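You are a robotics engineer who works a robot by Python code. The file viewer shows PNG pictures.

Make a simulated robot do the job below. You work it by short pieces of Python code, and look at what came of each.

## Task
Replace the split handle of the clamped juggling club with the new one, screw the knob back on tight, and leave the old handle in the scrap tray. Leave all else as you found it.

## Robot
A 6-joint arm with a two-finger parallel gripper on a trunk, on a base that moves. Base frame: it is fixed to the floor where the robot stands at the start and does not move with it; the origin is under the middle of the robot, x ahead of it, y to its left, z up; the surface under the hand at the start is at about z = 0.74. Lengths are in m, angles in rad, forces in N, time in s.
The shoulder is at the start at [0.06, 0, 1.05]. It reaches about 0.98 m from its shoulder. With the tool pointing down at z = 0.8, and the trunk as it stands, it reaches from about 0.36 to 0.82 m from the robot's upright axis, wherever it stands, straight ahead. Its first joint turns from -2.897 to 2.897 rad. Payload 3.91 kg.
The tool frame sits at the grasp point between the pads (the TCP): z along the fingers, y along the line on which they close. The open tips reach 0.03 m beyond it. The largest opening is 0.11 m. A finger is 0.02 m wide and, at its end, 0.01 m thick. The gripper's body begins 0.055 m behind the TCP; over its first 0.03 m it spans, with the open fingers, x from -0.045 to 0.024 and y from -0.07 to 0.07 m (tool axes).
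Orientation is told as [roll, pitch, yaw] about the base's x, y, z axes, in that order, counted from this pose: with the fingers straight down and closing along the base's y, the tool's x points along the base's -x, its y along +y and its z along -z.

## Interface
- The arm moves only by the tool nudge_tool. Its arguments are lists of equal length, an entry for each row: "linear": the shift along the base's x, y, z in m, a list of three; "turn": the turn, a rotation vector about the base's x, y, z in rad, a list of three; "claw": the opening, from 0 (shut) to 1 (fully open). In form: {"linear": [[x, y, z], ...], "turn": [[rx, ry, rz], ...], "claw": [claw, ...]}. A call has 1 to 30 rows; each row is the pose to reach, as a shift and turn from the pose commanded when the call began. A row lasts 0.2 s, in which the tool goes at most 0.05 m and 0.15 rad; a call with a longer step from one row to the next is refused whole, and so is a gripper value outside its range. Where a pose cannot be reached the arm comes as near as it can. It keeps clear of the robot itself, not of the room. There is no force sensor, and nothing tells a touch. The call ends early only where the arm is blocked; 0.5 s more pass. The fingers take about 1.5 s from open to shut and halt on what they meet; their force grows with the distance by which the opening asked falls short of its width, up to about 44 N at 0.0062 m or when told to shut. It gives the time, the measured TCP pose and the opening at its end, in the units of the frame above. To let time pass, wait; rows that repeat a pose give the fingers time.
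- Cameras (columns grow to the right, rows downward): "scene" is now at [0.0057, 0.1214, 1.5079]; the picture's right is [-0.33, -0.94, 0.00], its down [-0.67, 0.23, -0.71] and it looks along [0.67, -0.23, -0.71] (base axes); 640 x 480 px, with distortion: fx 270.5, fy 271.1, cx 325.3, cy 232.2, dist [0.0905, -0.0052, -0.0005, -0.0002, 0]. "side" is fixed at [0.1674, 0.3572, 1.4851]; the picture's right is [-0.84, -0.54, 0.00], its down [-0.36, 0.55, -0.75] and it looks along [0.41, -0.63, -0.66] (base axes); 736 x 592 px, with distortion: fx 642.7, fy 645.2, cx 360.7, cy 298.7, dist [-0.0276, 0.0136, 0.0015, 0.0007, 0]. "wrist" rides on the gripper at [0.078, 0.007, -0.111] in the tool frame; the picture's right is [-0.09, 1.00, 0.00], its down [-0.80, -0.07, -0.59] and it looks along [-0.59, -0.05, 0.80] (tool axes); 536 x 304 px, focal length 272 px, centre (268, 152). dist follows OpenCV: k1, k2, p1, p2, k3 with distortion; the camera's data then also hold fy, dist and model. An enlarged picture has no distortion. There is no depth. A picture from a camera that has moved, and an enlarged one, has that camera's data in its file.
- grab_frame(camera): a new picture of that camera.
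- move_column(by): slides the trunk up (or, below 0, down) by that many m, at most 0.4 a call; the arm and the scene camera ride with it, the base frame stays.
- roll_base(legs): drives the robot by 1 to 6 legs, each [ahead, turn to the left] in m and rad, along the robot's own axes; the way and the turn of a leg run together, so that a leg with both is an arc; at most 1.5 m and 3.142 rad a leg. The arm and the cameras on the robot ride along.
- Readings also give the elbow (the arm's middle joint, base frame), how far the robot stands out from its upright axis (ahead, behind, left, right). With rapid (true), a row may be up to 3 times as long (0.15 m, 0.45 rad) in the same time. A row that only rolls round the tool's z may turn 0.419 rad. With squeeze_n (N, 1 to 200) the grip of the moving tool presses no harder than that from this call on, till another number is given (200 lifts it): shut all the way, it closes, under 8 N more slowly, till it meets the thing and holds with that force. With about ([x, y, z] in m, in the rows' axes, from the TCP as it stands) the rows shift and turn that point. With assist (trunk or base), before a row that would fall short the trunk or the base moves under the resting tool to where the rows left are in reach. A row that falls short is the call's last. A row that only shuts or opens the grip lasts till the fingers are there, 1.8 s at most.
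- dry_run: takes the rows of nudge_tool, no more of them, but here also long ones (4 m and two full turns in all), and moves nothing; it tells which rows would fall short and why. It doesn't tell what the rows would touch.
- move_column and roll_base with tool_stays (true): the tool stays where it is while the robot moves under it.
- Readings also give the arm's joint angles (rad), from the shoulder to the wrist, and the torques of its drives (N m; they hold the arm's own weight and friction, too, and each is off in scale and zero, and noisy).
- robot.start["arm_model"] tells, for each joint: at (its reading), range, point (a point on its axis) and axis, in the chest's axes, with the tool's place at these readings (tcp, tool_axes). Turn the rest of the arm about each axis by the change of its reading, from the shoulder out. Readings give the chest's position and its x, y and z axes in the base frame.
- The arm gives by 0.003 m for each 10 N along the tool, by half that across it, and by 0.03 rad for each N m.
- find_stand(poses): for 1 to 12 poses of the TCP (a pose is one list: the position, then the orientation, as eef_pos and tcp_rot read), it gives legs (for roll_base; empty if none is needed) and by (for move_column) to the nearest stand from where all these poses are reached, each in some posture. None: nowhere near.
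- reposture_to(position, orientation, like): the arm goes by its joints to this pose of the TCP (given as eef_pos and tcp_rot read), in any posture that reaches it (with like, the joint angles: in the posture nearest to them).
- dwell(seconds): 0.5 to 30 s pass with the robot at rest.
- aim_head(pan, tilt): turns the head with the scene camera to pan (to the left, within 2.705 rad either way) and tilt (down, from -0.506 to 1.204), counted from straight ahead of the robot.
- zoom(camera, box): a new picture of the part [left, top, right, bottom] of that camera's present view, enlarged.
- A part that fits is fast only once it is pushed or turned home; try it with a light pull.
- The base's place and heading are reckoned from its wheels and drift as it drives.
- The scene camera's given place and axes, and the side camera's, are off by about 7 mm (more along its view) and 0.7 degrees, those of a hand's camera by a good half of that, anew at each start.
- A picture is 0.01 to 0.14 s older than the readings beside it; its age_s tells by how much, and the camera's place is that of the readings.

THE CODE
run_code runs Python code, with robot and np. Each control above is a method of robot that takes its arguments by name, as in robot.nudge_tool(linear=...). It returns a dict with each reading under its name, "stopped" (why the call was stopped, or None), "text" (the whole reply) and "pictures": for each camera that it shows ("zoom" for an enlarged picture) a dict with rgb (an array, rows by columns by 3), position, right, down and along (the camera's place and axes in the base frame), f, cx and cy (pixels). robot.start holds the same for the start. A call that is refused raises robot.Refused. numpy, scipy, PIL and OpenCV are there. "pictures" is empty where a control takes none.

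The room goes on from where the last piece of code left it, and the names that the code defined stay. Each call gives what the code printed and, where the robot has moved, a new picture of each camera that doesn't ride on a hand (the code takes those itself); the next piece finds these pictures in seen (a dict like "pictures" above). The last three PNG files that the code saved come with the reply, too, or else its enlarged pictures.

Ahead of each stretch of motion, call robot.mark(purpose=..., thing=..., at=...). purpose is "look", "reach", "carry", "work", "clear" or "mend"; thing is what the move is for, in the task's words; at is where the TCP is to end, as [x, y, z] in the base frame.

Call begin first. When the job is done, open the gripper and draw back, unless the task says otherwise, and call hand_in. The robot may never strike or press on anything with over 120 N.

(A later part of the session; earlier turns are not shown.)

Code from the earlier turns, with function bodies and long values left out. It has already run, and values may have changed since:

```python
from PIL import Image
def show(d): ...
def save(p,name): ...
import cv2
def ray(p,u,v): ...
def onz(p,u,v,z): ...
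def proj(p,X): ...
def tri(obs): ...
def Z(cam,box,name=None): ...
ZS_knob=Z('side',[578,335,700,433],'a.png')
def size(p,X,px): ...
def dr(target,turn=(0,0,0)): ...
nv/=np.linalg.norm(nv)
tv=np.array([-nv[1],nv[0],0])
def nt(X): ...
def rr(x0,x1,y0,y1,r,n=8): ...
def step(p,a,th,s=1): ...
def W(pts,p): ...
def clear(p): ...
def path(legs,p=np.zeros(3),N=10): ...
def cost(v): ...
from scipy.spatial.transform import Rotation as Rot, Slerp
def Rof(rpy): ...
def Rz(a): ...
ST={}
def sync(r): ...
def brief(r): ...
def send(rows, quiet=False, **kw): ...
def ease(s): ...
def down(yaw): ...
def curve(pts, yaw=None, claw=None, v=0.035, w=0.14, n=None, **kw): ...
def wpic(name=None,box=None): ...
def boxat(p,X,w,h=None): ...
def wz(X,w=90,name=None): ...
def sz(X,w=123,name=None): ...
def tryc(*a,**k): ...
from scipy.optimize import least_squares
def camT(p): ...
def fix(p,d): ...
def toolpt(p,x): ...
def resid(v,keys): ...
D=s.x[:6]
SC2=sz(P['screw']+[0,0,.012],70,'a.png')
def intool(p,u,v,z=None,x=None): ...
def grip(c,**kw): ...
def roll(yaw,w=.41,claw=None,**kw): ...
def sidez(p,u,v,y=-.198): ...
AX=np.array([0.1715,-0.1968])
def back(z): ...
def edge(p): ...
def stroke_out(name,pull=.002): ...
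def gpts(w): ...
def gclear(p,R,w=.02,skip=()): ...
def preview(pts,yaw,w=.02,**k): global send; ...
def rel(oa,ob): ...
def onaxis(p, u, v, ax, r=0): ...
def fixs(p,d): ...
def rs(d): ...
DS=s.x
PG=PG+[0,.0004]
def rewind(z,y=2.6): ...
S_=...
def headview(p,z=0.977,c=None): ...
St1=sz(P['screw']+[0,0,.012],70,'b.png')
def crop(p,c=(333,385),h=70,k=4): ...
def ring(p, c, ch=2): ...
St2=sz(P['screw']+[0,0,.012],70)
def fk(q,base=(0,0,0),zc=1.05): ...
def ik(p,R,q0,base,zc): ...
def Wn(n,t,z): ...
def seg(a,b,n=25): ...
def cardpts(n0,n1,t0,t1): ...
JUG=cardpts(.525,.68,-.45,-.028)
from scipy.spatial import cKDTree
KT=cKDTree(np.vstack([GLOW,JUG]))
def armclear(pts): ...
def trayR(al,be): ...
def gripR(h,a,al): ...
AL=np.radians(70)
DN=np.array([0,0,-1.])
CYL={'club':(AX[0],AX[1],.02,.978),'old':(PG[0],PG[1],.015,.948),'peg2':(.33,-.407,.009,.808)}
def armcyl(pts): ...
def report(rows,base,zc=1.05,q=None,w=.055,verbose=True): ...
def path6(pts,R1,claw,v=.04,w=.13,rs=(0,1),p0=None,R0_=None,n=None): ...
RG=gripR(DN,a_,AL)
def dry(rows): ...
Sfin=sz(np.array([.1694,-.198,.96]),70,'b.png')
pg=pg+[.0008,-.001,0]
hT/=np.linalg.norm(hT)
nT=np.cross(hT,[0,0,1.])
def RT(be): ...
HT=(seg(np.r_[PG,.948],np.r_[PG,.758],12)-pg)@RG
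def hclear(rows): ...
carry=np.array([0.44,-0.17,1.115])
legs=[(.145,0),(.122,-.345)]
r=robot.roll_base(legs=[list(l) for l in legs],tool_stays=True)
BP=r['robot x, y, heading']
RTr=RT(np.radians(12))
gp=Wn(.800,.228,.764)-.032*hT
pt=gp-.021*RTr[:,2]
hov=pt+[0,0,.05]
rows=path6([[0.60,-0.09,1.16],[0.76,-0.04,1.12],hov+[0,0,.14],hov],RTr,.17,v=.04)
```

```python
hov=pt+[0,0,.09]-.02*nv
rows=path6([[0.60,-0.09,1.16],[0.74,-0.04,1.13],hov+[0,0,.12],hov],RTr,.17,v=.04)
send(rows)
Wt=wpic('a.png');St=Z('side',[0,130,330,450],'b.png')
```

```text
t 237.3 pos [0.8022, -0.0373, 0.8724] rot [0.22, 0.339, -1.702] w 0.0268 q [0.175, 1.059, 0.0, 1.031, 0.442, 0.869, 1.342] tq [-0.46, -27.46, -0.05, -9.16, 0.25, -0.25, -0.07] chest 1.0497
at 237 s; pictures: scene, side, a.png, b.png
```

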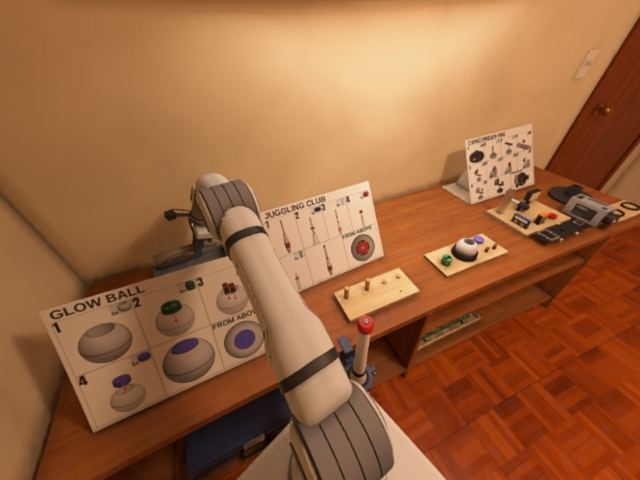

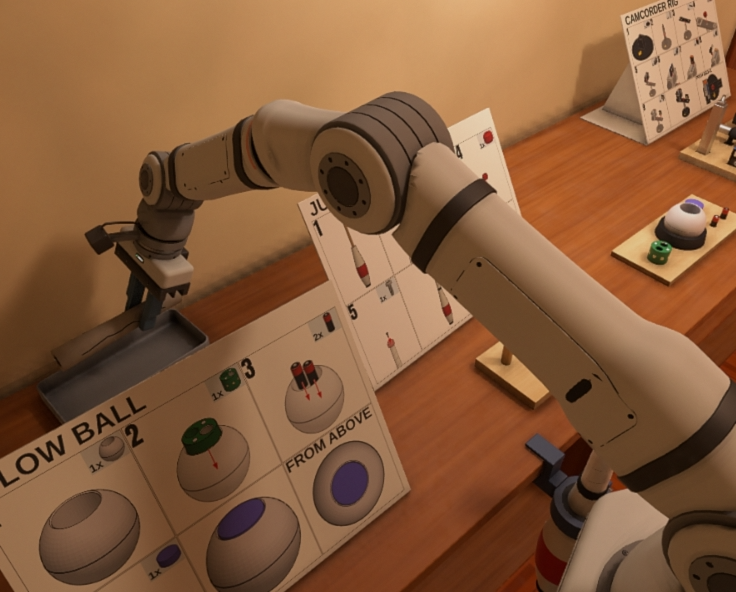

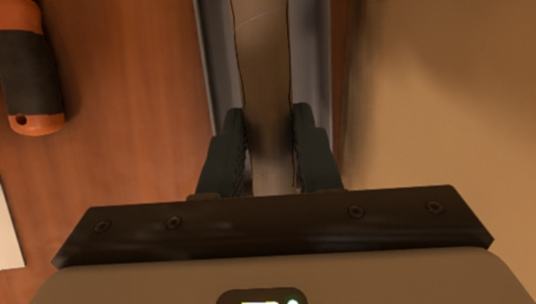

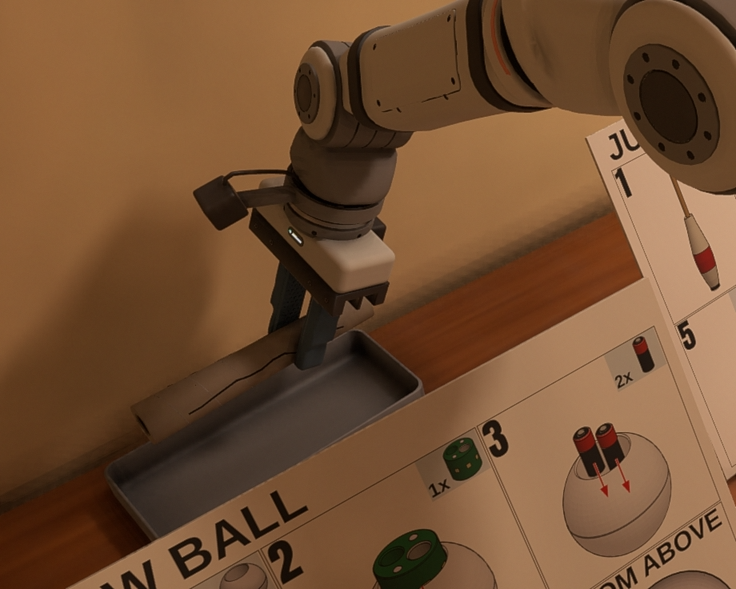

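```python
q=fix(Wt,D)
Wt2=wpic('a.png',[170,0,400,200]);Wtool=wpic('b.png',[0,0,150,150])
for n_,u,v,z in[('near rim',195,0,.77),('near rim',214,130,.77),('far rim',330,5,.77),('far rim',331,130,.77),('wall foot',352,20,.74),('wall foot',344,150,.74),('tool end',38,130,.755),('tool',20,10,.755)]:
    X=onz(q,u,v,z);print(n_,X,nt(X))
Sf=fixs(St,DS)
H=HT@ST['R'].T+ST['p'];print('handle ends',nt(H[0]),nt(H[-1]),proj(Sf,H[0]),proj(Sf,H[-1]))
```

```text
near rim [0.7917 0.0577 0.77  ] [0.7436 0.2778 0.77  ]
near rim [ 0.7721 -0.0389  0.77  ] [0.7519 0.1796 0.77  ]
far rim [0.8933 0.0284 0.77  ] [0.8493 0.2782 0.77  ]
far rim [ 0.8715 -0.0721  0.77  ] [0.8567 0.1756 0.77  ]
wall foot [0.925  0.0141 0.74  ] [0.8838 0.2734 0.74  ]
wall foot [ 0.8913 -0.1077  0.74  ] [0.8857 0.147  0.74  ]
tool end [0.6385 0.0027 0.755 ] [0.612 0.182 0.755]
tool [0.6698 0.0853 0.755 ] [0.6188 0.27   0.755 ]
handle ends [0.7867 0.1332 0.855 ] [0.7716 0.3226 0.855 ] [364.5081 308.8706] [141.5738 432.3212]
at 237 s; pictures: a.png, b.png
```

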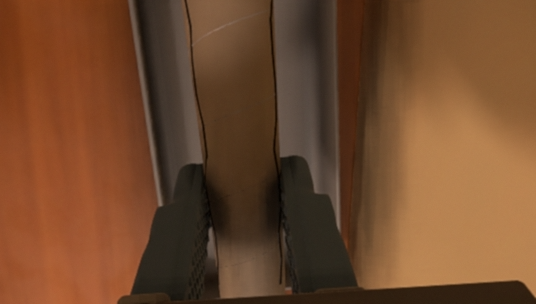

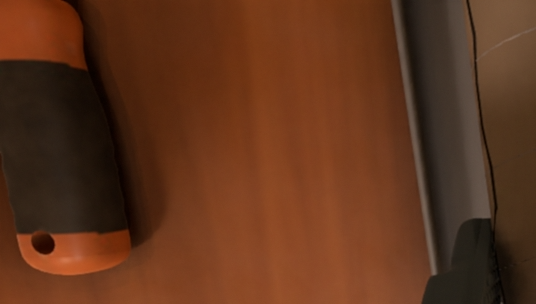

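```python
Rr=Rot.from_rotvec(-np.radians(2)*nT).as_matrix()@RTr
print('bottom end drop',((HT[-1]-HT[0])@Rr.T)[2])
gp=Wn(.8035,.228,.767)-.032*hT;pt=gp-.021*Rr[:,2];print(nt(gp),pt)
rows=path6([pt+[0,0,.06],pt+[0,0,.04],pt],Rr,.17,v=.016,rs=(0,.6))
report(rows[-2:],BP,w=.035)
send(rows)
Wt=wpic('a.png');St=Z('side',[0,200,330,450],'b.png')
```

```text
bottom end drop -0.006630904373475179
[0.8061 0.1961 0.767 ] [ 0.8233 -0.0438  0.7865]
0 [ 0.823 -0.044  0.794] [0.17 1.25 0.   0.86 0.41 0.85 1.35] e0.0000 dq0.19 armcard 0.054 gcard 0.096 armclub 0.137 {'club': 0.521, 'peg2': 0.494} zmin 0.755 wall 0.011
1 [ 0.823 -0.044  0.787] [0.17 1.26 0.   0.85 0.41 0.84 1.35] e0.0000 dq0.01 armcard 0.048 gcard 0.096 armclub 0.136 {'club': 0.52, 'peg2': 0.492} zmin 0.747 wall 0.011
t 239.2 pos [0.8233, -0.0433, 0.7861] rot [0.217, 0.306, -1.704] w 0.0268 q [0.169, 1.265, 0.0, 0.841, 0.401, 0.85, 1.36] tq [-0.1, -29.72, -0.04, -8.62, 0.34, -0.28, -0.09] chest 1.0497
at 239 s; pictures: scene, side, a.png, b.png
```

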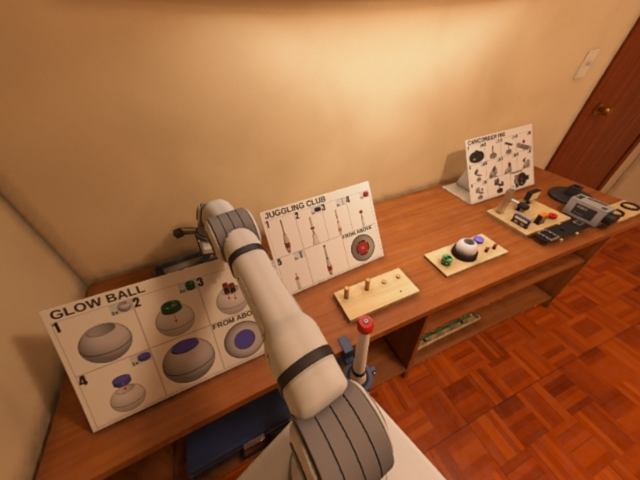

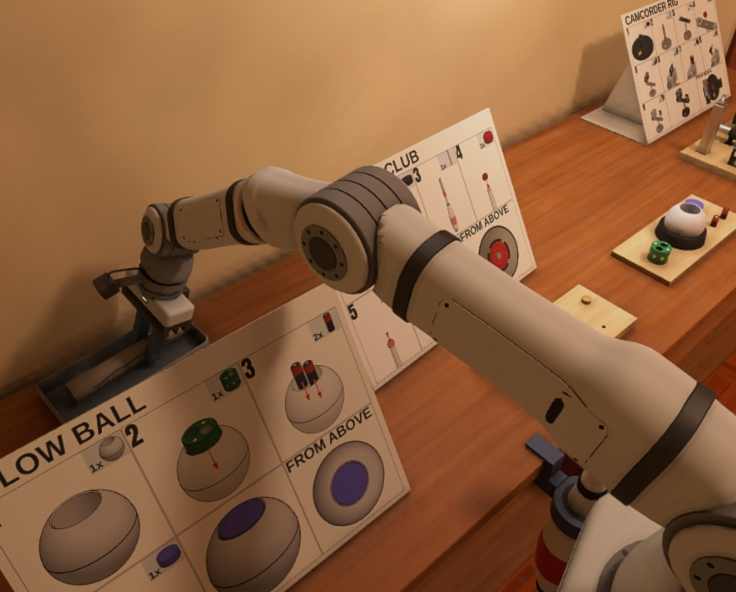

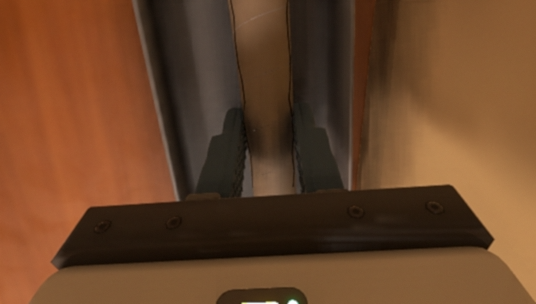

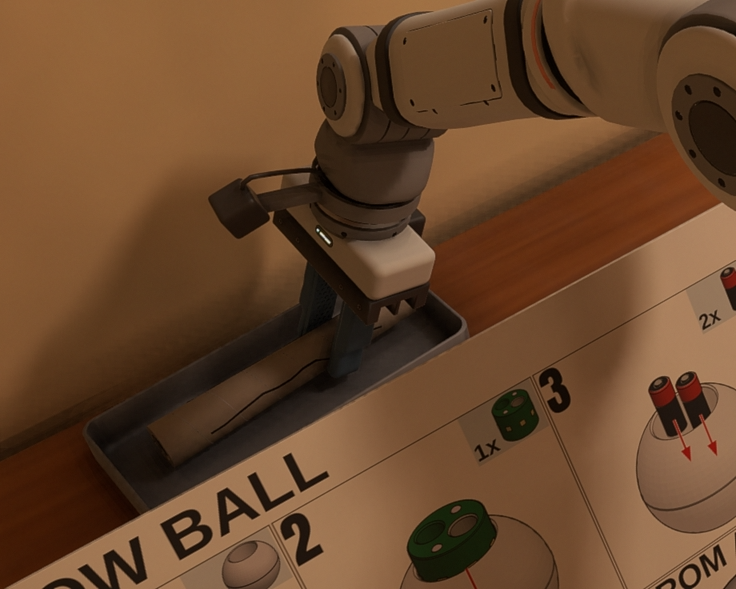

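```python
send(path6([pt-[0,0,.003]],Rr,.17,n=1))
robot.mark(purpose='clear',thing='the split handle in the scrap tray',at=[0.74,-0.03,1.07])
grip(.33)
send(path6([pt+[0,0,.05]],Rr,.33,v=.018),quiet=True)
rows=path6([pt+[0,0,.17]-.01*nv,[0.79,-0.035,1.04],[0.73,-0.03,1.08]],Rr,.6,v=.04)
report(rows,BP,w=.066,verbose=False)
send(rows)
Wt=wpic('a.png');St=Z('side',[0,250,260,460],'b.png')
```

```text
t 239.6 pos [0.8235, -0.0432, 0.7838] rot [0.217, 0.308, -1.703] w 0.0268 q [0.169, 1.272, 0.0, 0.836, 0.407, 0.848, 1.356] tq [0.21, -29.03, 0.11, -8.51, 0.15, -0.29, -0.04] chest 1.0496  
t 240.2 pos [0.8262, -0.0436, 0.782] rot [0.217, 0.308, -1.703] w 0.036 q [0.169, 1.271, 0.0, 0.841, 0.407, 0.845, 1.356] tq [-0.24, -29.26, 0.02, -8.84, 0.17, -0.15, 0.0] chest 1.0496  
t 243.7 pos [0.7305, -0.03, 1.081] rot [0.219, 0.308, -1.703] w 0.0659 q [0.169, 0.646, 0.0, 1.23, 0.346, 1.061, 1.461] tq [-0.07, -22.85, 0.06, -9.51, 0.19, -0.18, -0.01] chest 1.0496
at 244 s; pictures: scene, side, a.png, b.png
```

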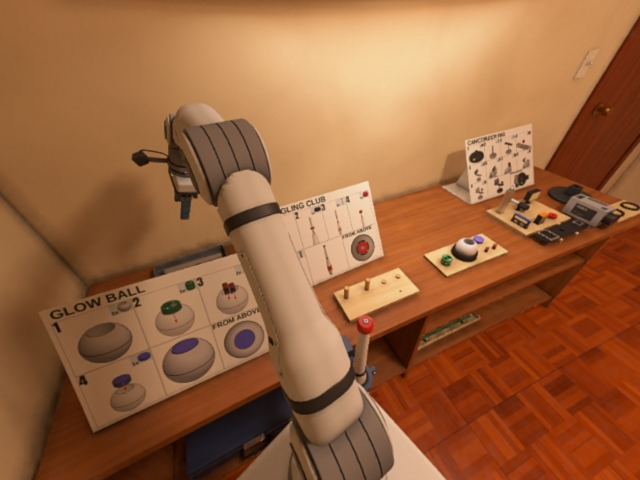

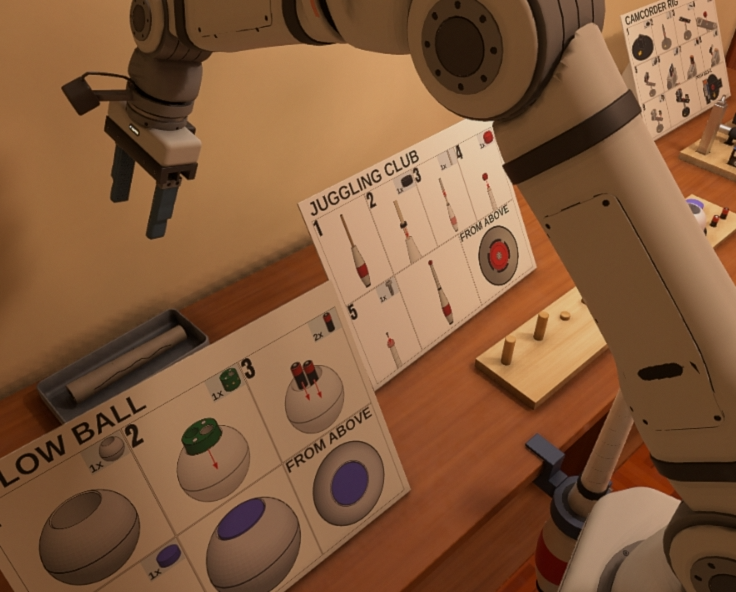

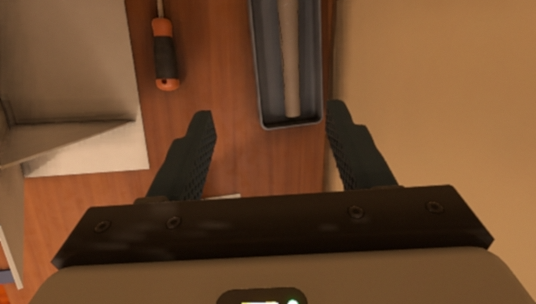

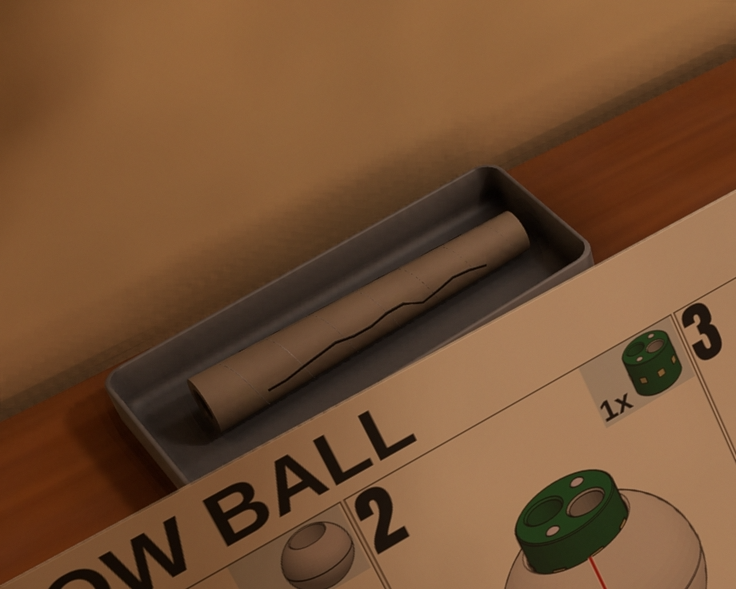

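```python
def rect(p,c,z,s=.016,n=480):
    g=np.linspace(-s/2,s/2,n)
    X=np.stack([c[0]-g[None,:]+0*g[:,None],c[1]+g[:,None]+0*g[None,:],np.full((n,n),z)],-1)-p['position']
    u=p['cx']+p['f']*(X@p['right'])/(X@p['along']);v=p['cy']+p['f']*(X@p['down'])/(X@p['along'])
    return cv2.remap(p['rgb'],u.astype('f4'),v.astype('f4'),cv2.INTER_CUBIC)
c=onz(SC2,335.4,378,.9809)
ims=[rect(p,c,.9809) for p in(ZS_knob,SC2,Sfin)]
Image.fromarray(np.hstack(ims)).save('a.png')
mask=np.zeros((480,480),'u1');cv2.circle(mask,(240,240),128,255,-1)
def g_(im): return cv2.GaussianBlur(im[:,:,2].astype('f4'),(0,0),2)
for i,j in((0,1),(1,2),(0,2)):
    wm=np.eye(2,3,dtype='f4');cc,wm=cv2.findTransformECC(g_(ims[i]),g_(ims[j]),wm,cv2.MOTION_EUCLIDEAN,(3,200,1e-7),mask,1)
    print(i,j,round(cc,3),'deg',np.degrees(np.arctan2(wm[1,0],wm[0,0])),'centre shift mm',(wm@[240,240,1]-240)/30)
ov=np.stack([g_(ims[1]),g_(ims[2]),g_(ims[2])],-1);Image.fromarray(np.clip(ov*2,0,255).astype('u1')).save('b.png')
wpic('c.png',[100,0,260,100]);
```

```text
0 1 0.96 deg 0.15748815 centre shift mm [ 0.0471 -0.0601]
1 2 0.976 deg -4.30935 centre shift mm [-0.0311  0.0865]
0 2 0.963 deg -4.2702017 centre shift mm [0.027  0.0255]
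at 244 s; pictures: a.png, b.png, c.png
```

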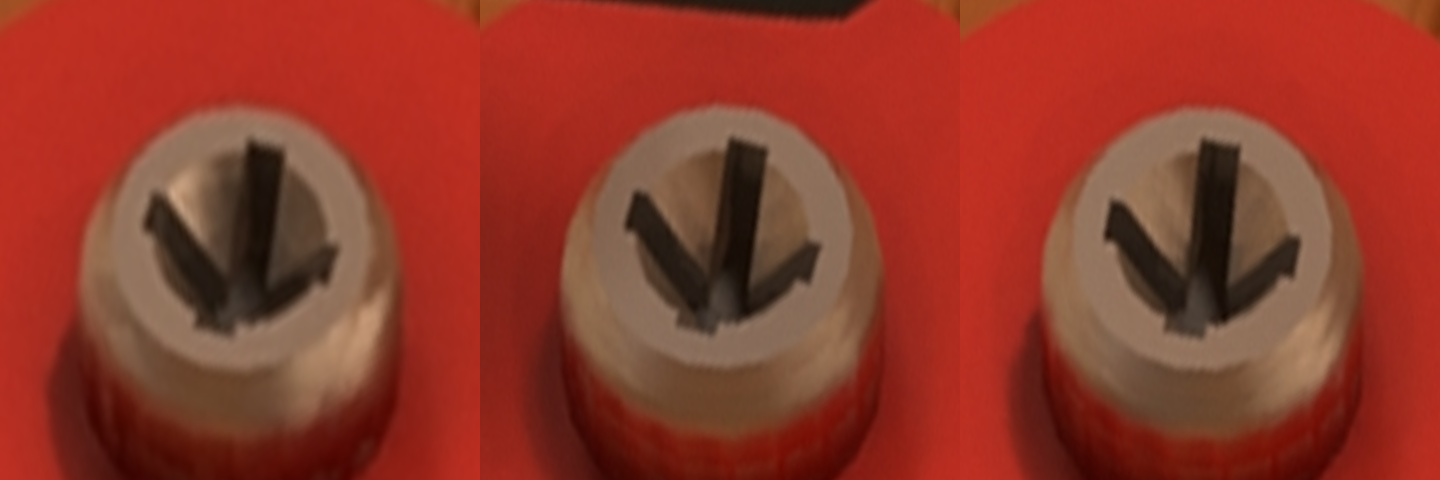

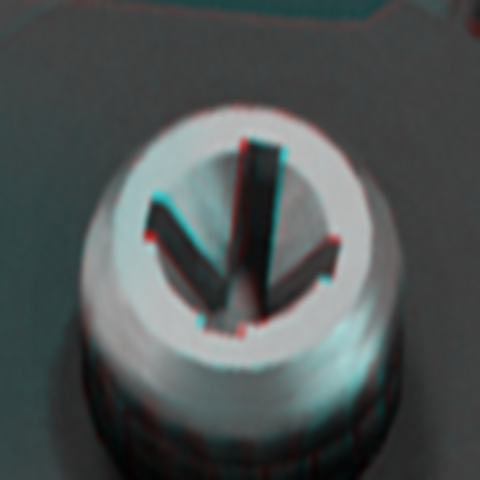

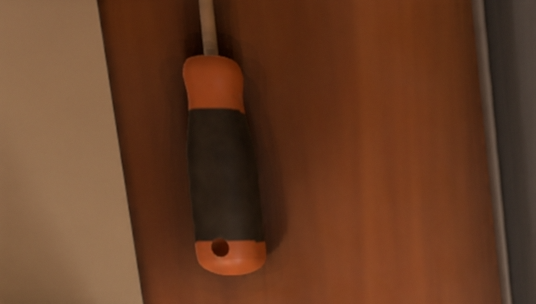

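```python
names=['start','yaw-1.57','stall1','St2','final'];ps=[SC2,S_,St1,St2,Sfin]
ims=[rect(p,c,.9809) for p in ps]
Image.fromarray(np.vstack([np.hstack([im[80:400,80:400] for im in ims])])).save('a.png')
def dark(im):
    g=cv2.GaussianBlur(im[:,:,0].astype('f4'),(0,0),1.5);ref=np.percentile(g[mask>0],75);return np.clip(g/ref,0.3,.75).astype('f4')
yy,xx=np.mgrid[:480,:480];rr_=np.hypot(xx-240,yy-238)
m2=((rr_<112)&(rr_>60)).astype('u1')*255
for j in (0,1,2):
    wm=np.eye(2,3,dtype='f4');cc,wm=cv2.findTransformECC(dark(ims[4]),dark(ims[j]),wm,cv2.MOTION_EUCLIDEAN,(3,300,1e-7),m2,3)
    print(names[j],'vs final',round(cc,3),'deg cw',np.degrees(np.arctan2(wm[1,0],wm[0,0])),'shift mm',(wm@[240,240,1]-240)/30)
```

```text
start vs final 0.987 deg cw 4.661021 shift mm [ 0.0199 -0.0788]
yaw-1.57 vs final 0.963 deg cw -1.6232101 shift mm [-0.0051  0.0365]
stall1 vs final 0.994 deg cw -0.81737244 shift mm [-0.002  -0.0483]
at 244 s; pictures: a.png
```

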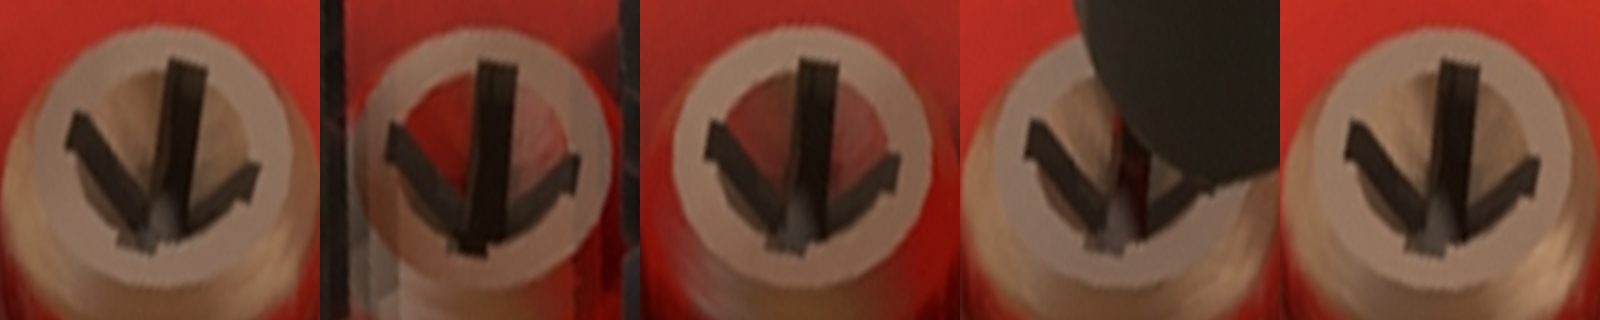

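```python
from scipy.ndimage import map_coordinates as mc
def warp_to(p,ref):
    H,Wd=ref['rgb'].shape[:2];v,u=np.mgrid[:H,:Wd].astype('f4')
    uu=(u-ref['cx'])/ref['f']*p['f']+p['cx'];vv=(v-ref['cy'])/ref['f']*p['f']+p['cy']
    return cv2.remap(p['rgb'],uu.astype('f4'),vv.astype('f4'),cv2.INTER_LANCZOS4)
A=SC2['rgb'];Bs={'final':warp_to(Sfin,SC2),'St2':St2['rgb'],'stall1':St1['rgb']}
def shift(A,B,m,ch):
    a=cv2.GaussianBlur(A[:,:,ch].astype('f4'),(0,0),1);b=cv2.GaussianBlur(B[:,:,ch].astype('f4'),(0,0),1)
    ys,xs=np.nonzero(m);gx=np.gradient(a,axis=1);gy=np.gradient(a,axis=0)
    def f(x): return (x[2]*mc(b,[ys+x[1],xs+x[0]],order=3)+x[3]-a[ys,xs])
    s=least_squares(f,[0,0,1,0],loss='soft_l1');return s.x[:2].round(2)
v,u=np.mgrid[:A.shape[0],:A.shape[1]]
Ri=Rot.from_euler('z',-.37).as_matrix()[:2,:2]
e=np.einsum('ij,jhw->ihw',Ri,np.array([u-335.4,v-378]));rho=np.hypot(e[0]/46,e[1]/29.5)
bg=(u>560)&(u<730)&(v>380)&(v<560)
ringm=(rho>.88)&(rho<1.15)
for k,B in Bs.items():
    left=(u<335)|(k=='final')|(k=='stall1')
    print(k,'background',shift(A,B,bg,1),'ring',shift(A,B,ringm&left,2),shift(A,B,ringm&left,1),'head outline',shift(A,B,(np.hypot(u-331,v-394)<66)&(rho>.88)&(left&((v>340)|(k=='final'))),1))
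print('one px along (0.42,-0.91) =',0.111/0.74,'mm =',0.111/0.74/0.8*360,'deg')
Image.fromarray(np.hstack([cv2.resize(x[315:455,263:403],None,fx=4,fy=4,interpolation=cv2.INTER_CUBIC) for x in (A,Bs['final'])])).save('a.png')
```

```text
final background [-1.47  1.41] ring [-0.52  0.2 ] [-0.52  0.12] head outline [-0.02  0.41]
St2 background [0.   0.02] ring [-0.05 -0.23] [-0.08 -0.24] head outline [-0.02 -0.24]
stall1 background [0. 0.] ring [-0.45 -1.58] [-0.07 -1.75] head outline [ 0. -0.]
one px along (0.42,-0.91) = 0.15 mm = 67.49999999999999 deg
at 244 s; pictures: a.png
```

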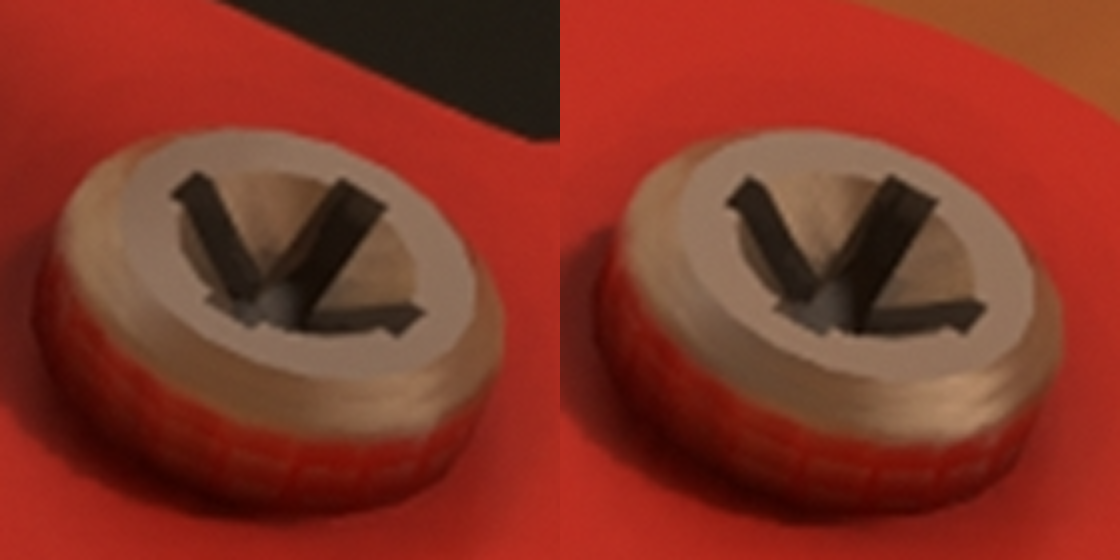

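```python
import os,glob
fs=sorted(glob.glob('*'));print(len(fs));print(fs[:400])
```

```text
6
['a.png', 'b.png', 'c.png', 'now.json', 'pics', 'printed.txt']
at 244 s; pictures: none, as the robot has not moved
```

```python
fs=sorted(glob.glob('pics/*.png'));print(len(fs));print([os.path.basename(f) for f in fs])
```

```text
279
['000_scene.png', '000_side.png', '000_wrist.png', '001_scene.png', '001_side.png', '002_zoom.png', '003_zoom.png', '004_wrist.png', '005_zoom.png', '006_zoom.png', '007_zoom.png', '008_zoom.png', '009_zoom.png', '010_zoom.png', '011_zoom.png', '012_zoom.png', '013_zoom.png', '015_scene.png', '015_side.png', '016_zoom.png', '017_zoom.png', '018_zoom.png', '019_zoom.png', '020_zoom.png', '021_zoom.png', '028_scene.png', '028_side.png', '030_scene.png', '030_side.png', '031_zoom.png', '032_zoom.png', '034_scene.png', '034_side.png', '035_zoom.png', '037_scene.png', '037_side.png', '039_scene.png', '039_side.png', '041_scene.png', '043_wrist.png', '044_wrist.png', '045_zoom.png', '046_zoom.png', '047_scene.png', '047_side.png', '048_zoom.png', '049_zoom.png', '050_zoom.png', '053_wrist.png', '054_zoom.png', '057_wrist.png', '058_zoom.png', '059_zoom.png', '060_scene.png', '060_side.png', '061_zoom.png', '062_wrist.png', '064_zoom.png', '065_zoom.png', '066_scene.png', '066_side.png', '068_zoom.png', '069_zoom.png', '070_scene.png', '070_side.png', '072_zoom.png', '074_zoom.png', '075_zoom.png', '076_scene.png', '076_side.png', '079_zoom.png', '080_zoom.png', '081_scene.png', '081_side.png', '084_zoom.png', '086_zoom.png', '088_zoom.png', '089_scene.png', '089_side.png', '093_zoom.png', '094_zoom.png', '095_scene.png', '095_side.png', '098_zoom.png', '102_zoom.png', '103_scene.png', '103_side.png', '109_zoom.png', '115_zoom.png', '116_scene.png',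 '116_side.png', '121_zoom.png', '123_zoom.png', '124_scene.png', '124_side.png', '126_zoom.png', '127_zoom.png', '128_zoom.png', '129_zoom.png', '130_scene.png', '130_side.png', '132_zoom.png', '133_zoom.png', '134_wrist.png', '135_scene.png', '135_side.png', '137_zoom.png', '138_zoom.png', '139_scene.png', '139_side.png', '141_zoom.png', '142_zoom.png', '143_scene.png', '143_side.png', '145_zoom.png', '147_zoom.png', '148_zoom.png', '149_zoom.png', '150_scene.png', '150_side.png', '151_zoom.png', '152_zoom.png', '153_zoom.png', '155_zoom.png', '156_scene.png', '156_side.png', '159_zoom.png', '161_zoom.png', '162_zoom.png', '163_scene.png', '163_side.png', '165_wrist.png', '166_zoom.png', '167_zoom.png', '168_scene.png', '168_side.png', '170_zoom.png', '171_zoom.png', '172_scene.png', '172_side.png', '174_zoom.png', '176_zoom.png', '179_zoom.png', '180_zoom.png', '181_scene.png', '181_side.png', '183_zoom.png', '185_zoom.png', '186_zoom.png', '187_scene.png', '187_side.png', '188_zoom.png', '189_zoom.png', '190_zoom.png', '192_zoom.png', '193_zoom.png', '194_zoom.png', '195_scene.png', '195_side.png', '197_zoom.png', '198_scene.png', '198_side.png', '201_zoom.png', '202_scene.png', '202_side.png', '206_zoom.png', '207_scene.png', '207_side.png', '209_zoom.png', '210_zoom.png', '211_scene.png', '211_side.png', '213_zoom.png', '214_zoom.png', '215_scene.png', '215_side.png', '218_zoom.png', '219_zoom.png', '220_zoom.png', '221_scene.png', '221_side.png', '224_zoom.png', '225_zoom.png', '226_scene.png', '226_side.png', '229_zoom.png', '231_zoom.png', '232_zoom.png', '233_scene.png', '233_side.png', '235_zoom.png', '236_zoom.png', '237_scene.png', '237_side.png', '238_zoom.png', '241_zoom.png', '243_zoom.png', '244_zoom.png', '245_scene.png', '245_side.png', '248_zoom.png',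 '251_zoom.png', '252_zoom.png', '253_scene.png', '253_side.png', '255_zoom.png', '256_zoom.png', '257_scene.png', '257_side.png', '259_zoom.png', '260_zoom.png', '261_scene.png', '261_side.png', '263_zoom.png', '264_zoom.png', '265_scene.png', '265_side.png', '268_zoom.png', '270_zoom.png', '271_scene.png', '271_side.png', '275_zoom.png', '277_zoom.png', '281_zoom.png', '283_zoom.png', '287_zoom.png', '289_zoom.png', '290_scene.png', '290_side.png', '294_zoom.png', '296_zoom.png', '300_zoom.png', '302_zoom.png', '303_zoom.png', '305_zoom.png', '307_zoom.png', '308_scene.png', '308_side.png', '309_zoom.png', '312_zoom.png', '314_zoom.png', '316_zoom.png', '318_zoom.png', '319_scene.png', '319_side.png', '321_zoom.png', '322_zoom.png', '323_zoom.png', '324_scene.png', '324_side.png', '325_zoom.png', '327_scene.png', '327_side.png', '329_wrist.png', '330_zoom.png', '331_scene.png', '331_side.png', '335_wrist.png', '337_scene.png', '337_side.png', '340_scene.png', '340_side.png', '342_scene.png', '342_side.png', '344_wrist.png', '345_zoom.png', '346_scene.png', '346_side.png', '347_zoom.png', '348_zoom.png', '350_wrist.png', '351_zoom.png', '352_scene.png', '352_side.png', '357_wrist.png', '358_zoom.png', '359_scene.png', '359_side.png', '360_zoom.png']
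at 244 s; pictures: none, as the robot has not moved
```

```python
ld=lambda n:np.array(Image.open('pics/%s_zoom.png'%n).convert('RGB'))
def asS(n): q=dict(S_);q['rgb']=ld(n);return q
print(np.abs(ld('303').astype(int)-S_['rgb']).mean())
u1,u2,t1=asS('075'),asS('080'),S_
ims=[warp_to(u2,SC2),warp_to(u1,SC2),warp_to(t1,SC2),St1['rgb']]
big=[cv2.resize(x[330:440,275:395],None,fx=3,fy=3,interpolation=cv2.INTER_CUBIC) for x in ims]
Image.fromarray(np.hstack(big)).save('a.png')
crossm=(rho<.9)&(rho>.35)
print('loosened 276 vs 96',shift(u1['rgb'],u2['rgb'],np.hypot((u-355)/40,(v-327)/24)<1,0))
print('tightening vs loosened 96',shift(u1['rgb'],t1['rgb'],np.hypot((u-355)/40,(v-327)/24)<1,0),'bg',shift(u1['rgb'],t1['rgb'],(u>620)&(u<730)&(v>380)&(v<560),1))
```

```text
0.0
loosened 276 vs 96 [ 1.49 -3.07]
tightening vs loosened 96 [ 0. -0.] bg [-0.   -0.01]
at 244 s; pictures: a.png
```

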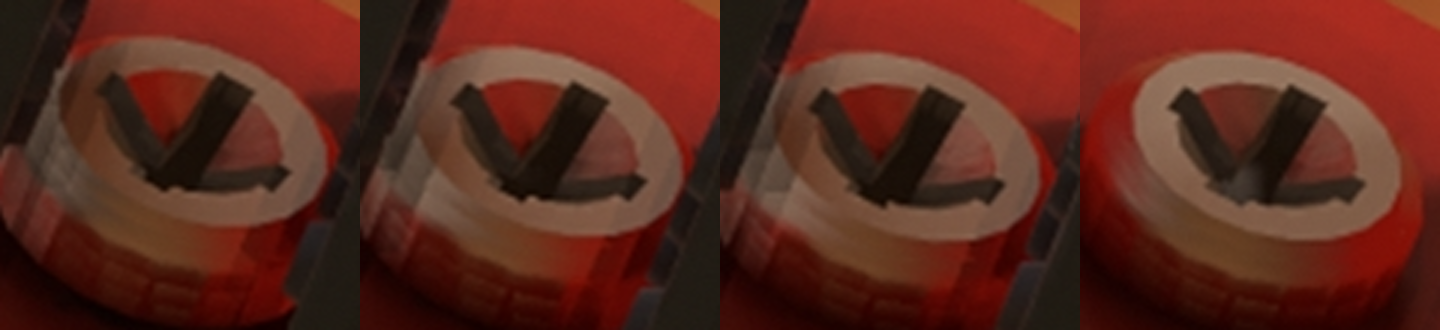

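```python
Wd1=wpic('a.png',[100,0,260,100]);Wd2=wpic('b.png',[0,0,300,200])
q1=fix(Wd1,D);q0=fix(Wtool,D)
X,e=tri([(q1,220,247),(q0,43,242)]);print('hole',X,nt(X),e)
X,e=tri([(q1,217,108),(q0,35,62)]);print('band',X,nt(X),e)
for n_,u_,v_ in[('butt',232,270),('band rear',231,243),('band front',216,111),('front',212,60),('shaft',206,2)]:
    X=onz(q1,u_,v_,.755);print(n_,X,nt(X))
print('d',[size(q1,onz(q1,230,230,.755),w) for w in(70,56,60,17)])
q=fix(Wt,D)
for n_,u_,v_,z in[('foot edge',124,0,.743),('foot corner',149,170,.743),('gusset foot',135,120,.743),('gusset front',10,126,.743)]:
    print(n_,nt(onz(q,u_,v_,z)))
for z in(.85,.9,.95): print('gusset edge',nt(onz(q,0,167,z)))
```

```text
hole [0.6392 0.0132 0.7671] [0.6098 0.1922 0.7671] [0.0003487058719817554, 0.00034870587198175047]
band [0.6606 0.0737 0.7538] [0.6133 0.2563 0.7538] [2.66474350591895e-05, 2.6647435059087115e-05]
butt [0.6382 0.0006 0.755 ] [0.6123 0.1799 0.755 ]
band rear [0.6428 0.0131 0.755 ] [0.6133 0.1932 0.755 ]
band front [0.6598 0.0724 0.755 ] [0.6129 0.2548 0.755 ]
front [0.6667 0.0937 0.755 ] [0.6136 0.2772 0.755 ]
shaft [0.6737 0.1172 0.755 ] [0.6137 0.3017 0.755 ]
d [np.float64(0.03521459907726622), np.float64(0.028171679261812976), np.float64(0.03018394206622819), np.float64(0.008552116918764653)]
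foot edge [0.5634 0.3031 0.743 ]
foot corner [0.5646 0.0436 0.743 ]
gusset foot [0.5542 0.1307 0.743 ]
gusset front [0.3779 0.1276 0.743 ]
gusset edge [0.4265 0.0985 0.85  ]
gusset edge [0.463  0.1147 0.9   ]
gusset edge [0.4995 0.1309 0.95  ]
at 244 s; pictures: a.png, b.png
```

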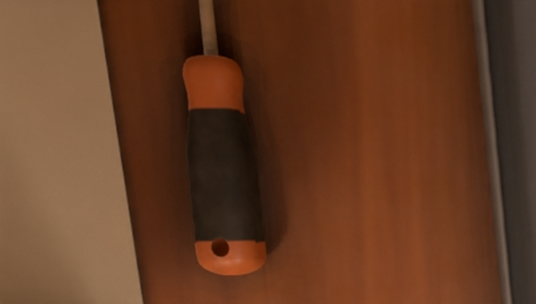

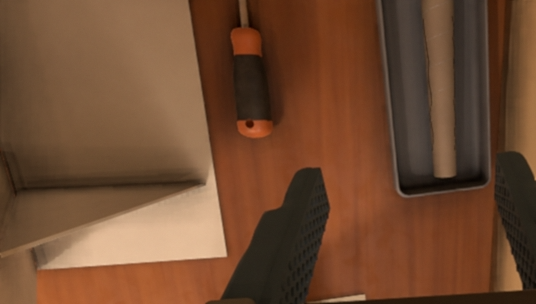

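```python
GLOW=cardpts(.375,.527,.038,.455)
GUS=np.array([Wn(.554+(.50-.554)*s,t,.743+.21*s) for s in np.linspace(0,1,15) for t in(.13,.365)])
KT=cKDTree(np.vstack([GLOW,JUG,GUS]))
def armclear(pts):
    return min(KT.query(seg(pts[1],pts[3]))[0].min()-.062,KT.query(seg(pts[3],pts[4]))[0].min()-.057,KT.query(seg(pts[4],pts[5]))[0].min()-.046)
GD=Wn(.613,.218,.757)
def RD(al,be): return gripR(tv,DN*np.cos(np.radians(be))+nv*np.sin(np.radians(be)),np.radians(al))
qn=np.array(ST['last']['joint angles'])
for zc in(1.05,1.12,1.18):
    for al,be in[(80,0),(80,-6),(80,-12),(90,-6),(70,-6)]:
        R=RD(al,be);print(zc,al,be,end=': ');report([(GD-.02*R[:,2],R,0)],BP,zc,q=qn,w=.048)
print()
for zc in(1.12,1.18):
  for al in(70,80,90):
    q=np.array([.3,.5,0,2.2,-1.2,1.5,1.5])
    for u_ in(40,20,0,-20,-40):
        a=-np.array([np.cos(np.radians(u_)),np.sin(np.radians(u_)),0]);R=gripR(DN,a,np.radians(al))
        print(zc,al,u_,end=': ');q=report([(np.r_[AX,1.13]-.02*R[:,2],R,0)],BP,zc,q=q,w=.034)
```

```text
653 0.033 0.776] [0.06 1.02 0.   1.4  0.29 0.9  1.65] e0.0000 dq0.38 armcard 0.035 gcard 0.056 armclub 0.158 {'club': 0.445, 'peg2': 0.463} zmin 0.736 wall 0.162
1.05 90 -6: 0 [0.652 0.036 0.777] [-0.01  0.99  0.    1.45  0.05  0.8   1.86] e0.0000 dq0.40 armcard 0.025 gcard 0.061 armclub 0.163 {'club': 0.448, 'peg2': 0.473} zmin 0.742 wall 0.180
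1.05 70 -6: 0 [0.65  0.03  0.776] [0.11 0.97 0.   1.53 0.55 0.74 1.36] e0.0000 dq0.33 armcard 0.020 gcard 0.037 armclub 0.157 {'club': 0.416, 'peg2': 0.437} zmin 0.739 wall 0.180
1.12 80 0: 0 [0.649 0.034 0.777] [0.04 1.07 0.   1.54 0.35 0.51 1.54] e0.0000 dq0.55 armcard 0.016 gcard 0.041 armclub 0.197 {'club': 0.421, 'peg2': 0.454} zmin 0.745 wall 0.193
1.12 80 -6: 0 [0.651 0.033 0.777] [0.05 1.11 0.   1.45 0.32 0.67 1.59] e0.0000 dq0.46 armcard 0.031 gcard 0.052 armclub 0.196 {'club': 0.436, 'peg2': 0.459} zmin 0.741 wall 0.180
1.12 80 -12: 0 [0.653 0.033 0.776] [0.06 1.16 0.   1.34 0.3  0.83 1.62] e0.0000 dq0.51 armcard 0.043 gcard 0.056 armclub 0.193 {'club': 0.445, 'peg2': 0.463} zmin 0.736 wall 0.162
1.12 90 -6: 0 [0.652 0.036 0.777] [-0.01  1.12  0.    1.4   0.05  0.72  1.86] e0.0000 dq0.48 armcard 0.031 gcard 0.061 armclub 0.197 {'club': 0.448, 'peg2': 0.473} zmin 0.742 wall 0.180
1.12 70 -6: 0 [0.65  0.03  0.776] [0.11 1.11 0.   1.48 0.61 0.67 1.29] e0.0000 dq0.47 armcard 0.027 gcard 0.037 armclub 0.193 {'club': 0.416, 'peg2': 0.437} zmin 0.739 wall 0.180
1.18 80 0: 0 [0.649 0.034 0.777] [0.04 1.2  0.   1.47 0.39 0.46 1.5 ] e0.0000 dq0.61 armcard 0.020 gcard 0.041 armclub 0.234 {'club': 0.421, 'peg2': 0.454} zmin 0.745 wall 0.193
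1.18 80 -6: 0 [0.651 0.033 0.777] [0.05 1.23 0.   1.37 0.34 0.62 1.56] e0.0000 dq0.59 armcard 0.035 gcard 0.052 armclub 0.232 {'club': 0.436, 'peg2': 0.459} zmin 0.741 wall 0.180
1.18 80 -12: 0 [0.653 0.033 0.776] [0.06 1.28 0.   1.26 0.32 0.78 1.6 ] e0.0000 dq0.63 armcard 0.047 gcard 0.056 armclub 0.229 {'club': 0.445, 'peg2': 0.463} zmin 0.736 wall 0.162
1.18 90 -6: 0 [0.652 0.036 0.777] [-0.01  1.25  0.    1.32  0.05  0.67  1.86] e0.0000 dq0.60 armcard 0.035 gcard 0.061 armclub 0.234 {'club': 0.448, 'peg2': 0.473} zmin 0.742 wall 0.180
1.18 70 -6: 0 [0.65  0.03  0.776] [0.11 1.24 0.   1.4  0.65 0.63 1.24] e0.0000 dq0.60 armcard 0.032 gcard 0.037 armclub 0.229 {'club': 0.416, 'peg2': 0.437} zmin 0.739 wall 0.180

1.12 70 40: 0 [ 0.186 -0.185  1.137] [ 0.25  0.11  0.    2.53 -0.84  1.54  2.75] e0.0000 dq1.25 armcard 0.231 gcard 0.185 armclub 0.202 {'club': 0.137, 'peg2': 0.373} zmin 1.066 wall 0.466
1.12 70 20: 0 [ 0.189 -0.19   1.137] [ 0.41  0.21  0.    2.38 -0.68  1.64  2.79] e0.0000 dq0.17 armcard 0.204 gcard 0.169 armclub 0.202 {'club': 0.137, 'peg2': 0.338} zmin 1.066 wall 0.407
1.12 70 0: 0 [ 0.19  -0.197  1.137] [ 0.57  0.29  0.    2.26 -0.51  1.74  2.85] e0.0000 dq0.17 armcard 0.211 gcard 0.174 armclub 0.202 {'club': 0.137, 'peg2': 0.307} zmin 1.066 wall 0.378
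1.12 70 -20: 0 [ 0.189 -0.203  1.137] [ 0.73  0.35  0.    2.16 -0.34  1.82  2.93] e0.0000 dq0.17 armcard 0.249 gcard 0.215 armclub 0.202 {'club': 0.137, 'peg2': 0.286} zmin 1.066 wall 0.377
1.12 70 -40: 0 [ 0.186 -0.209  1.137] [ 0.91  0.38  0.    2.1  -0.18  1.87  3.  ] e0.0084 dq0.17 armcard 0.290 gcard 0.259 armclub 0.202 {'club': 0.137, 'peg2': 0.278} zmin 1.066 wall 0.385
1.12 80 40: 0 [ 0.187 -0.184  1.133] [ 0.22  0.23  0.    2.54 -0.88  1.63  2.86] e0.0000 dq1.36 armcard 0.201 gcard 0.171 armclub 0.202 {'club': 0.129, 'peg2': 0.351} zmin 1.042 wall 0.463
1.12 80 20: 0 [ 0.19  -0.19   1.133] [ 0.39  0.32  0.    2.38 -0.71  1.73  2.86] e0.0000 dq0.17 armcard 0.168 gcard 0.147 armclub 0.202 {'club': 0.129, 'peg2': 0.317} zmin 1.042 wall 0.403
1.12 80 0: 0 [ 0.191 -0.197  1.133] [ 0.56  0.39  0.    2.25 -0.54  1.83  2.89] e0.0000 dq0.17 armcard 0.176 gcard 0.149 armclub 0.202 {'club': 0.129, 'peg2': 0.288} zmin 1.042 wall 0.373
1.12 80 -20: 0 [ 0.19  -0.204  1.133] [ 0.73  0.44  0.    2.15 -0.36  1.91  2.95] e0.0000 dq0.18 armcard 0.221 gcard 0.200 armclub 0.202 {'club': 0.129, 'peg2': 0.265} zmin 1.042 wall 0.372
1.12 80 -40: 0 [ 0.187 -0.209  1.133] [ 0.9   0.47  0.    2.09 -0.19  1.97  3.  ] e0.0113 dq0.18 armcard 0.261 gcard 0.224 armclub 0.202 {'club': 0.129, 'peg2': 0.251} zmin 1.042 wall 0.380
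1.12 90 40: 0 [ 0.187 -0.184  1.13 ] [ 0.22  0.36  0.    2.55 -0.9   1.72  2.96] e0.0000 dq1.46 armcard 0.175 gcard 0.140 armclub 0.200 {'club': 0.104, 'peg2': 0.33} zmin 1.020 wall 0.465
1.12 90 20: 0 [ 0.19 -0.19  1.13] [ 0.38  0.43  0.    2.39 -0.73  1.82  2.93] e0.0000 dq0.17 armcard 0.137 gcard 0.109 armclub 0.200 {'club': 0.104, 'peg2': 0.299} zmin 1.020 wall 0.406
1.12 90 0: 0 [ 0.192 -0.197  1.13 ] [ 0.55  0.49  0.    2.25 -0.56  1.92  2.93] e0.0000 dq0.17 armcard 0.147 gcard 0.111 armclub 0.200 {'club': 0.104, 'peg2': 0.269} zmin 1.020 wall 0.377
1.12 90 -20: 0 [ 0.19  -0.204  1.13 ] [ 0.72  0.53  0.    2.15 -0.38  2.    2.98] e0.0000 dq0.18 armcard 0.198 gcard 0.173 armclub 0.200 {'club': 0.104, 'peg2': 0.237} zmin 1.020 wall 0.376
1.12 90 -40: 0 [ 0.187 -0.21   1.13 ] [ 0.9   0.56  0.    2.11 -0.21  2.01  3.  ] e0.0207 dq0.18 armcard 0.241 gcard 0.201 armclub 0.193 {'club': 0.104, 'peg2': 0.224} zmin 1.020 wall 0.384
1.18 70 40: 0 [ 0.186 -0.185  1.137] [ 0.25  0.29  0.    2.57 -0.86  1.4   2.92] e0.0003 dq1.42 armcard 0.231 gcard 0.185 armclub 0.240 {'club': 0.137, 'peg2': 0.373} zmin 1.066 wall 0.466
1.18 70 20: 0 [ 0.189 -0.19   1.137] [ 0.41  0.37  0.    2.41 -0.68  1.5   2.9 ] e0.0000 dq0.18 armcard 0.204 gcard 0.169 armclub 0.240 {'club': 0.137, 'peg2': 0.338} zmin 1.066 wall 0.407
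1.18 70 0: 0 [ 0.19  -0.197  1.137] [ 0.57  0.43  0.    2.28 -0.5   1.59  2.93] e0.0000 dq0.17 armcard 0.211 gcard 0.174 armclub 0.240 {'club': 0.137, 'peg2': 0.307} zmin 1.066 wall 0.378
1.18 70 -20: 0 [ 0.189 -0.203  1.137] [ 0.73  0.48  0.    2.19 -0.33  1.67  2.98] e0.0000 dq0.17 armcard 0.249 gcard 0.215 armclub 0.240 {'club': 0.137, 'peg2': 0.286} zmin 1.066 wall 0.377
1.18 70 -40: 0 [ 0.186 -0.209  1.137] [ 0.91  0.5   0.    2.12 -0.17  1.73  3.  ] e0.0157 dq0.18 armcard 0.292 gcard 0.259 armclub 0.240 {'club': 0.137, 'peg2': 0.278} zmin 1.066 wall 0.385
1.18 80 40: 0 [ 0.187 -0.184  1.133] [ 0.23  0.42  0.    2.55 -0.88  1.5   3.  ] e0.0028 dq1.50 armcard 0.201 gcard 0.171 armclub 0.224 {'club': 0.129, 'peg2': 0.351} zmin 1.042 wall 0.463
1.18 80 20: 0 [ 0.19  -0.19   1.133] [ 0.39  0.48  0.    2.39 -0.7   1.6   2.97] e0.0000 dq0.18 armcard 0.168 gcard 0.147 armclub 0.223 {'club': 0.129, 'peg2': 0.317} zmin 1.042 wall 0.403
1.18 80 0: 0 [ 0.191 -0.197  1.133] [ 0.56  0.54  0.    2.26 -0.52  1.7   2.97] e0.0000 dq0.17 armcard 0.176 gcard 0.149 armclub 0.223 {'club': 0.129, 'peg2': 0.288} zmin 1.042 wall 0.373
1.18 80 -20: 0 [ 0.19  -0.204  1.133] [ 0.73  0.58  0.    2.16 -0.35  1.78  3.  ] e0.0008 dq0.17 armcard 0.222 gcard 0.200 armclub 0.223 {'club': 0.129, 'peg2': 0.265} zmin 1.042 wall 0.372
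1.18 80 -40: 0 [ 0.187 -0.209  1.133] [ 0.91  0.6   0.    2.09 -0.18  1.83  3.  ] e0.0189 dq0.18 armcard 0.262 gcard 0.224 armclub 0.225 {'club': 0.129, 'peg2': 0.251} zmin 1.042 wall 0.380
1.18 90 40: 0 [ 0.187 -0.184  1.13 ] [ 0.22  0.52  0.    2.51 -0.88  1.62  3.  ] e0.0224 dq1.50 armcard 0.177 gcard 0.140 armclub 0.213 {'club': 0.104, 'peg2': 0.33} zmin 1.020 wall 0.465
1.18 90 20: 0 [ 0.19 -0.19  1.13] [ 0.39  0.59  0.    2.37 -0.71  1.7   3.  ] e0.0078 dq0.17 armcard 0.139 gcard 0.109 armclub 0.204 {'club': 0.104, 'peg2': 0.299} zmin 1.020 wall 0.406
1.18 90 0: 0 [ 0.192 -0.197  1.13 ] [ 0.55  0.64  0.    2.24 -0.54  1.8   3.  ] e0.0022 dq0.17 armcard 0.148 gcard 0.111 armclub 0.201 {'club': 0.104, 'peg2': 0.269} zmin 1.020 wall 0.377
1.18 90 -20: 0 [ 0.19  -0.204  1.13 ] [ 0.73  0.67  0.    2.14 -0.37  1.88  3.  ] e0.0073 dq0.17 armcard 0.200 gcard 0.173 armclub 0.202 {'club': 0.104, 'peg2': 0.237} zmin 1.020 wall 0.376
1.18 90 -40: 0 [ 0.187 -0.21   1.13 ] [ 0.9   0.69  0.    2.07 -0.2   1.94  3.  ] e0.0216 dq0.17 armcard 0.238 gcard 0.201 armclub 0.203 {'club': 0.104, 'peg2': 0.224} zmin 1.020 wall 0.384
at 244 s; pictures: none, as the robot has not moved
```

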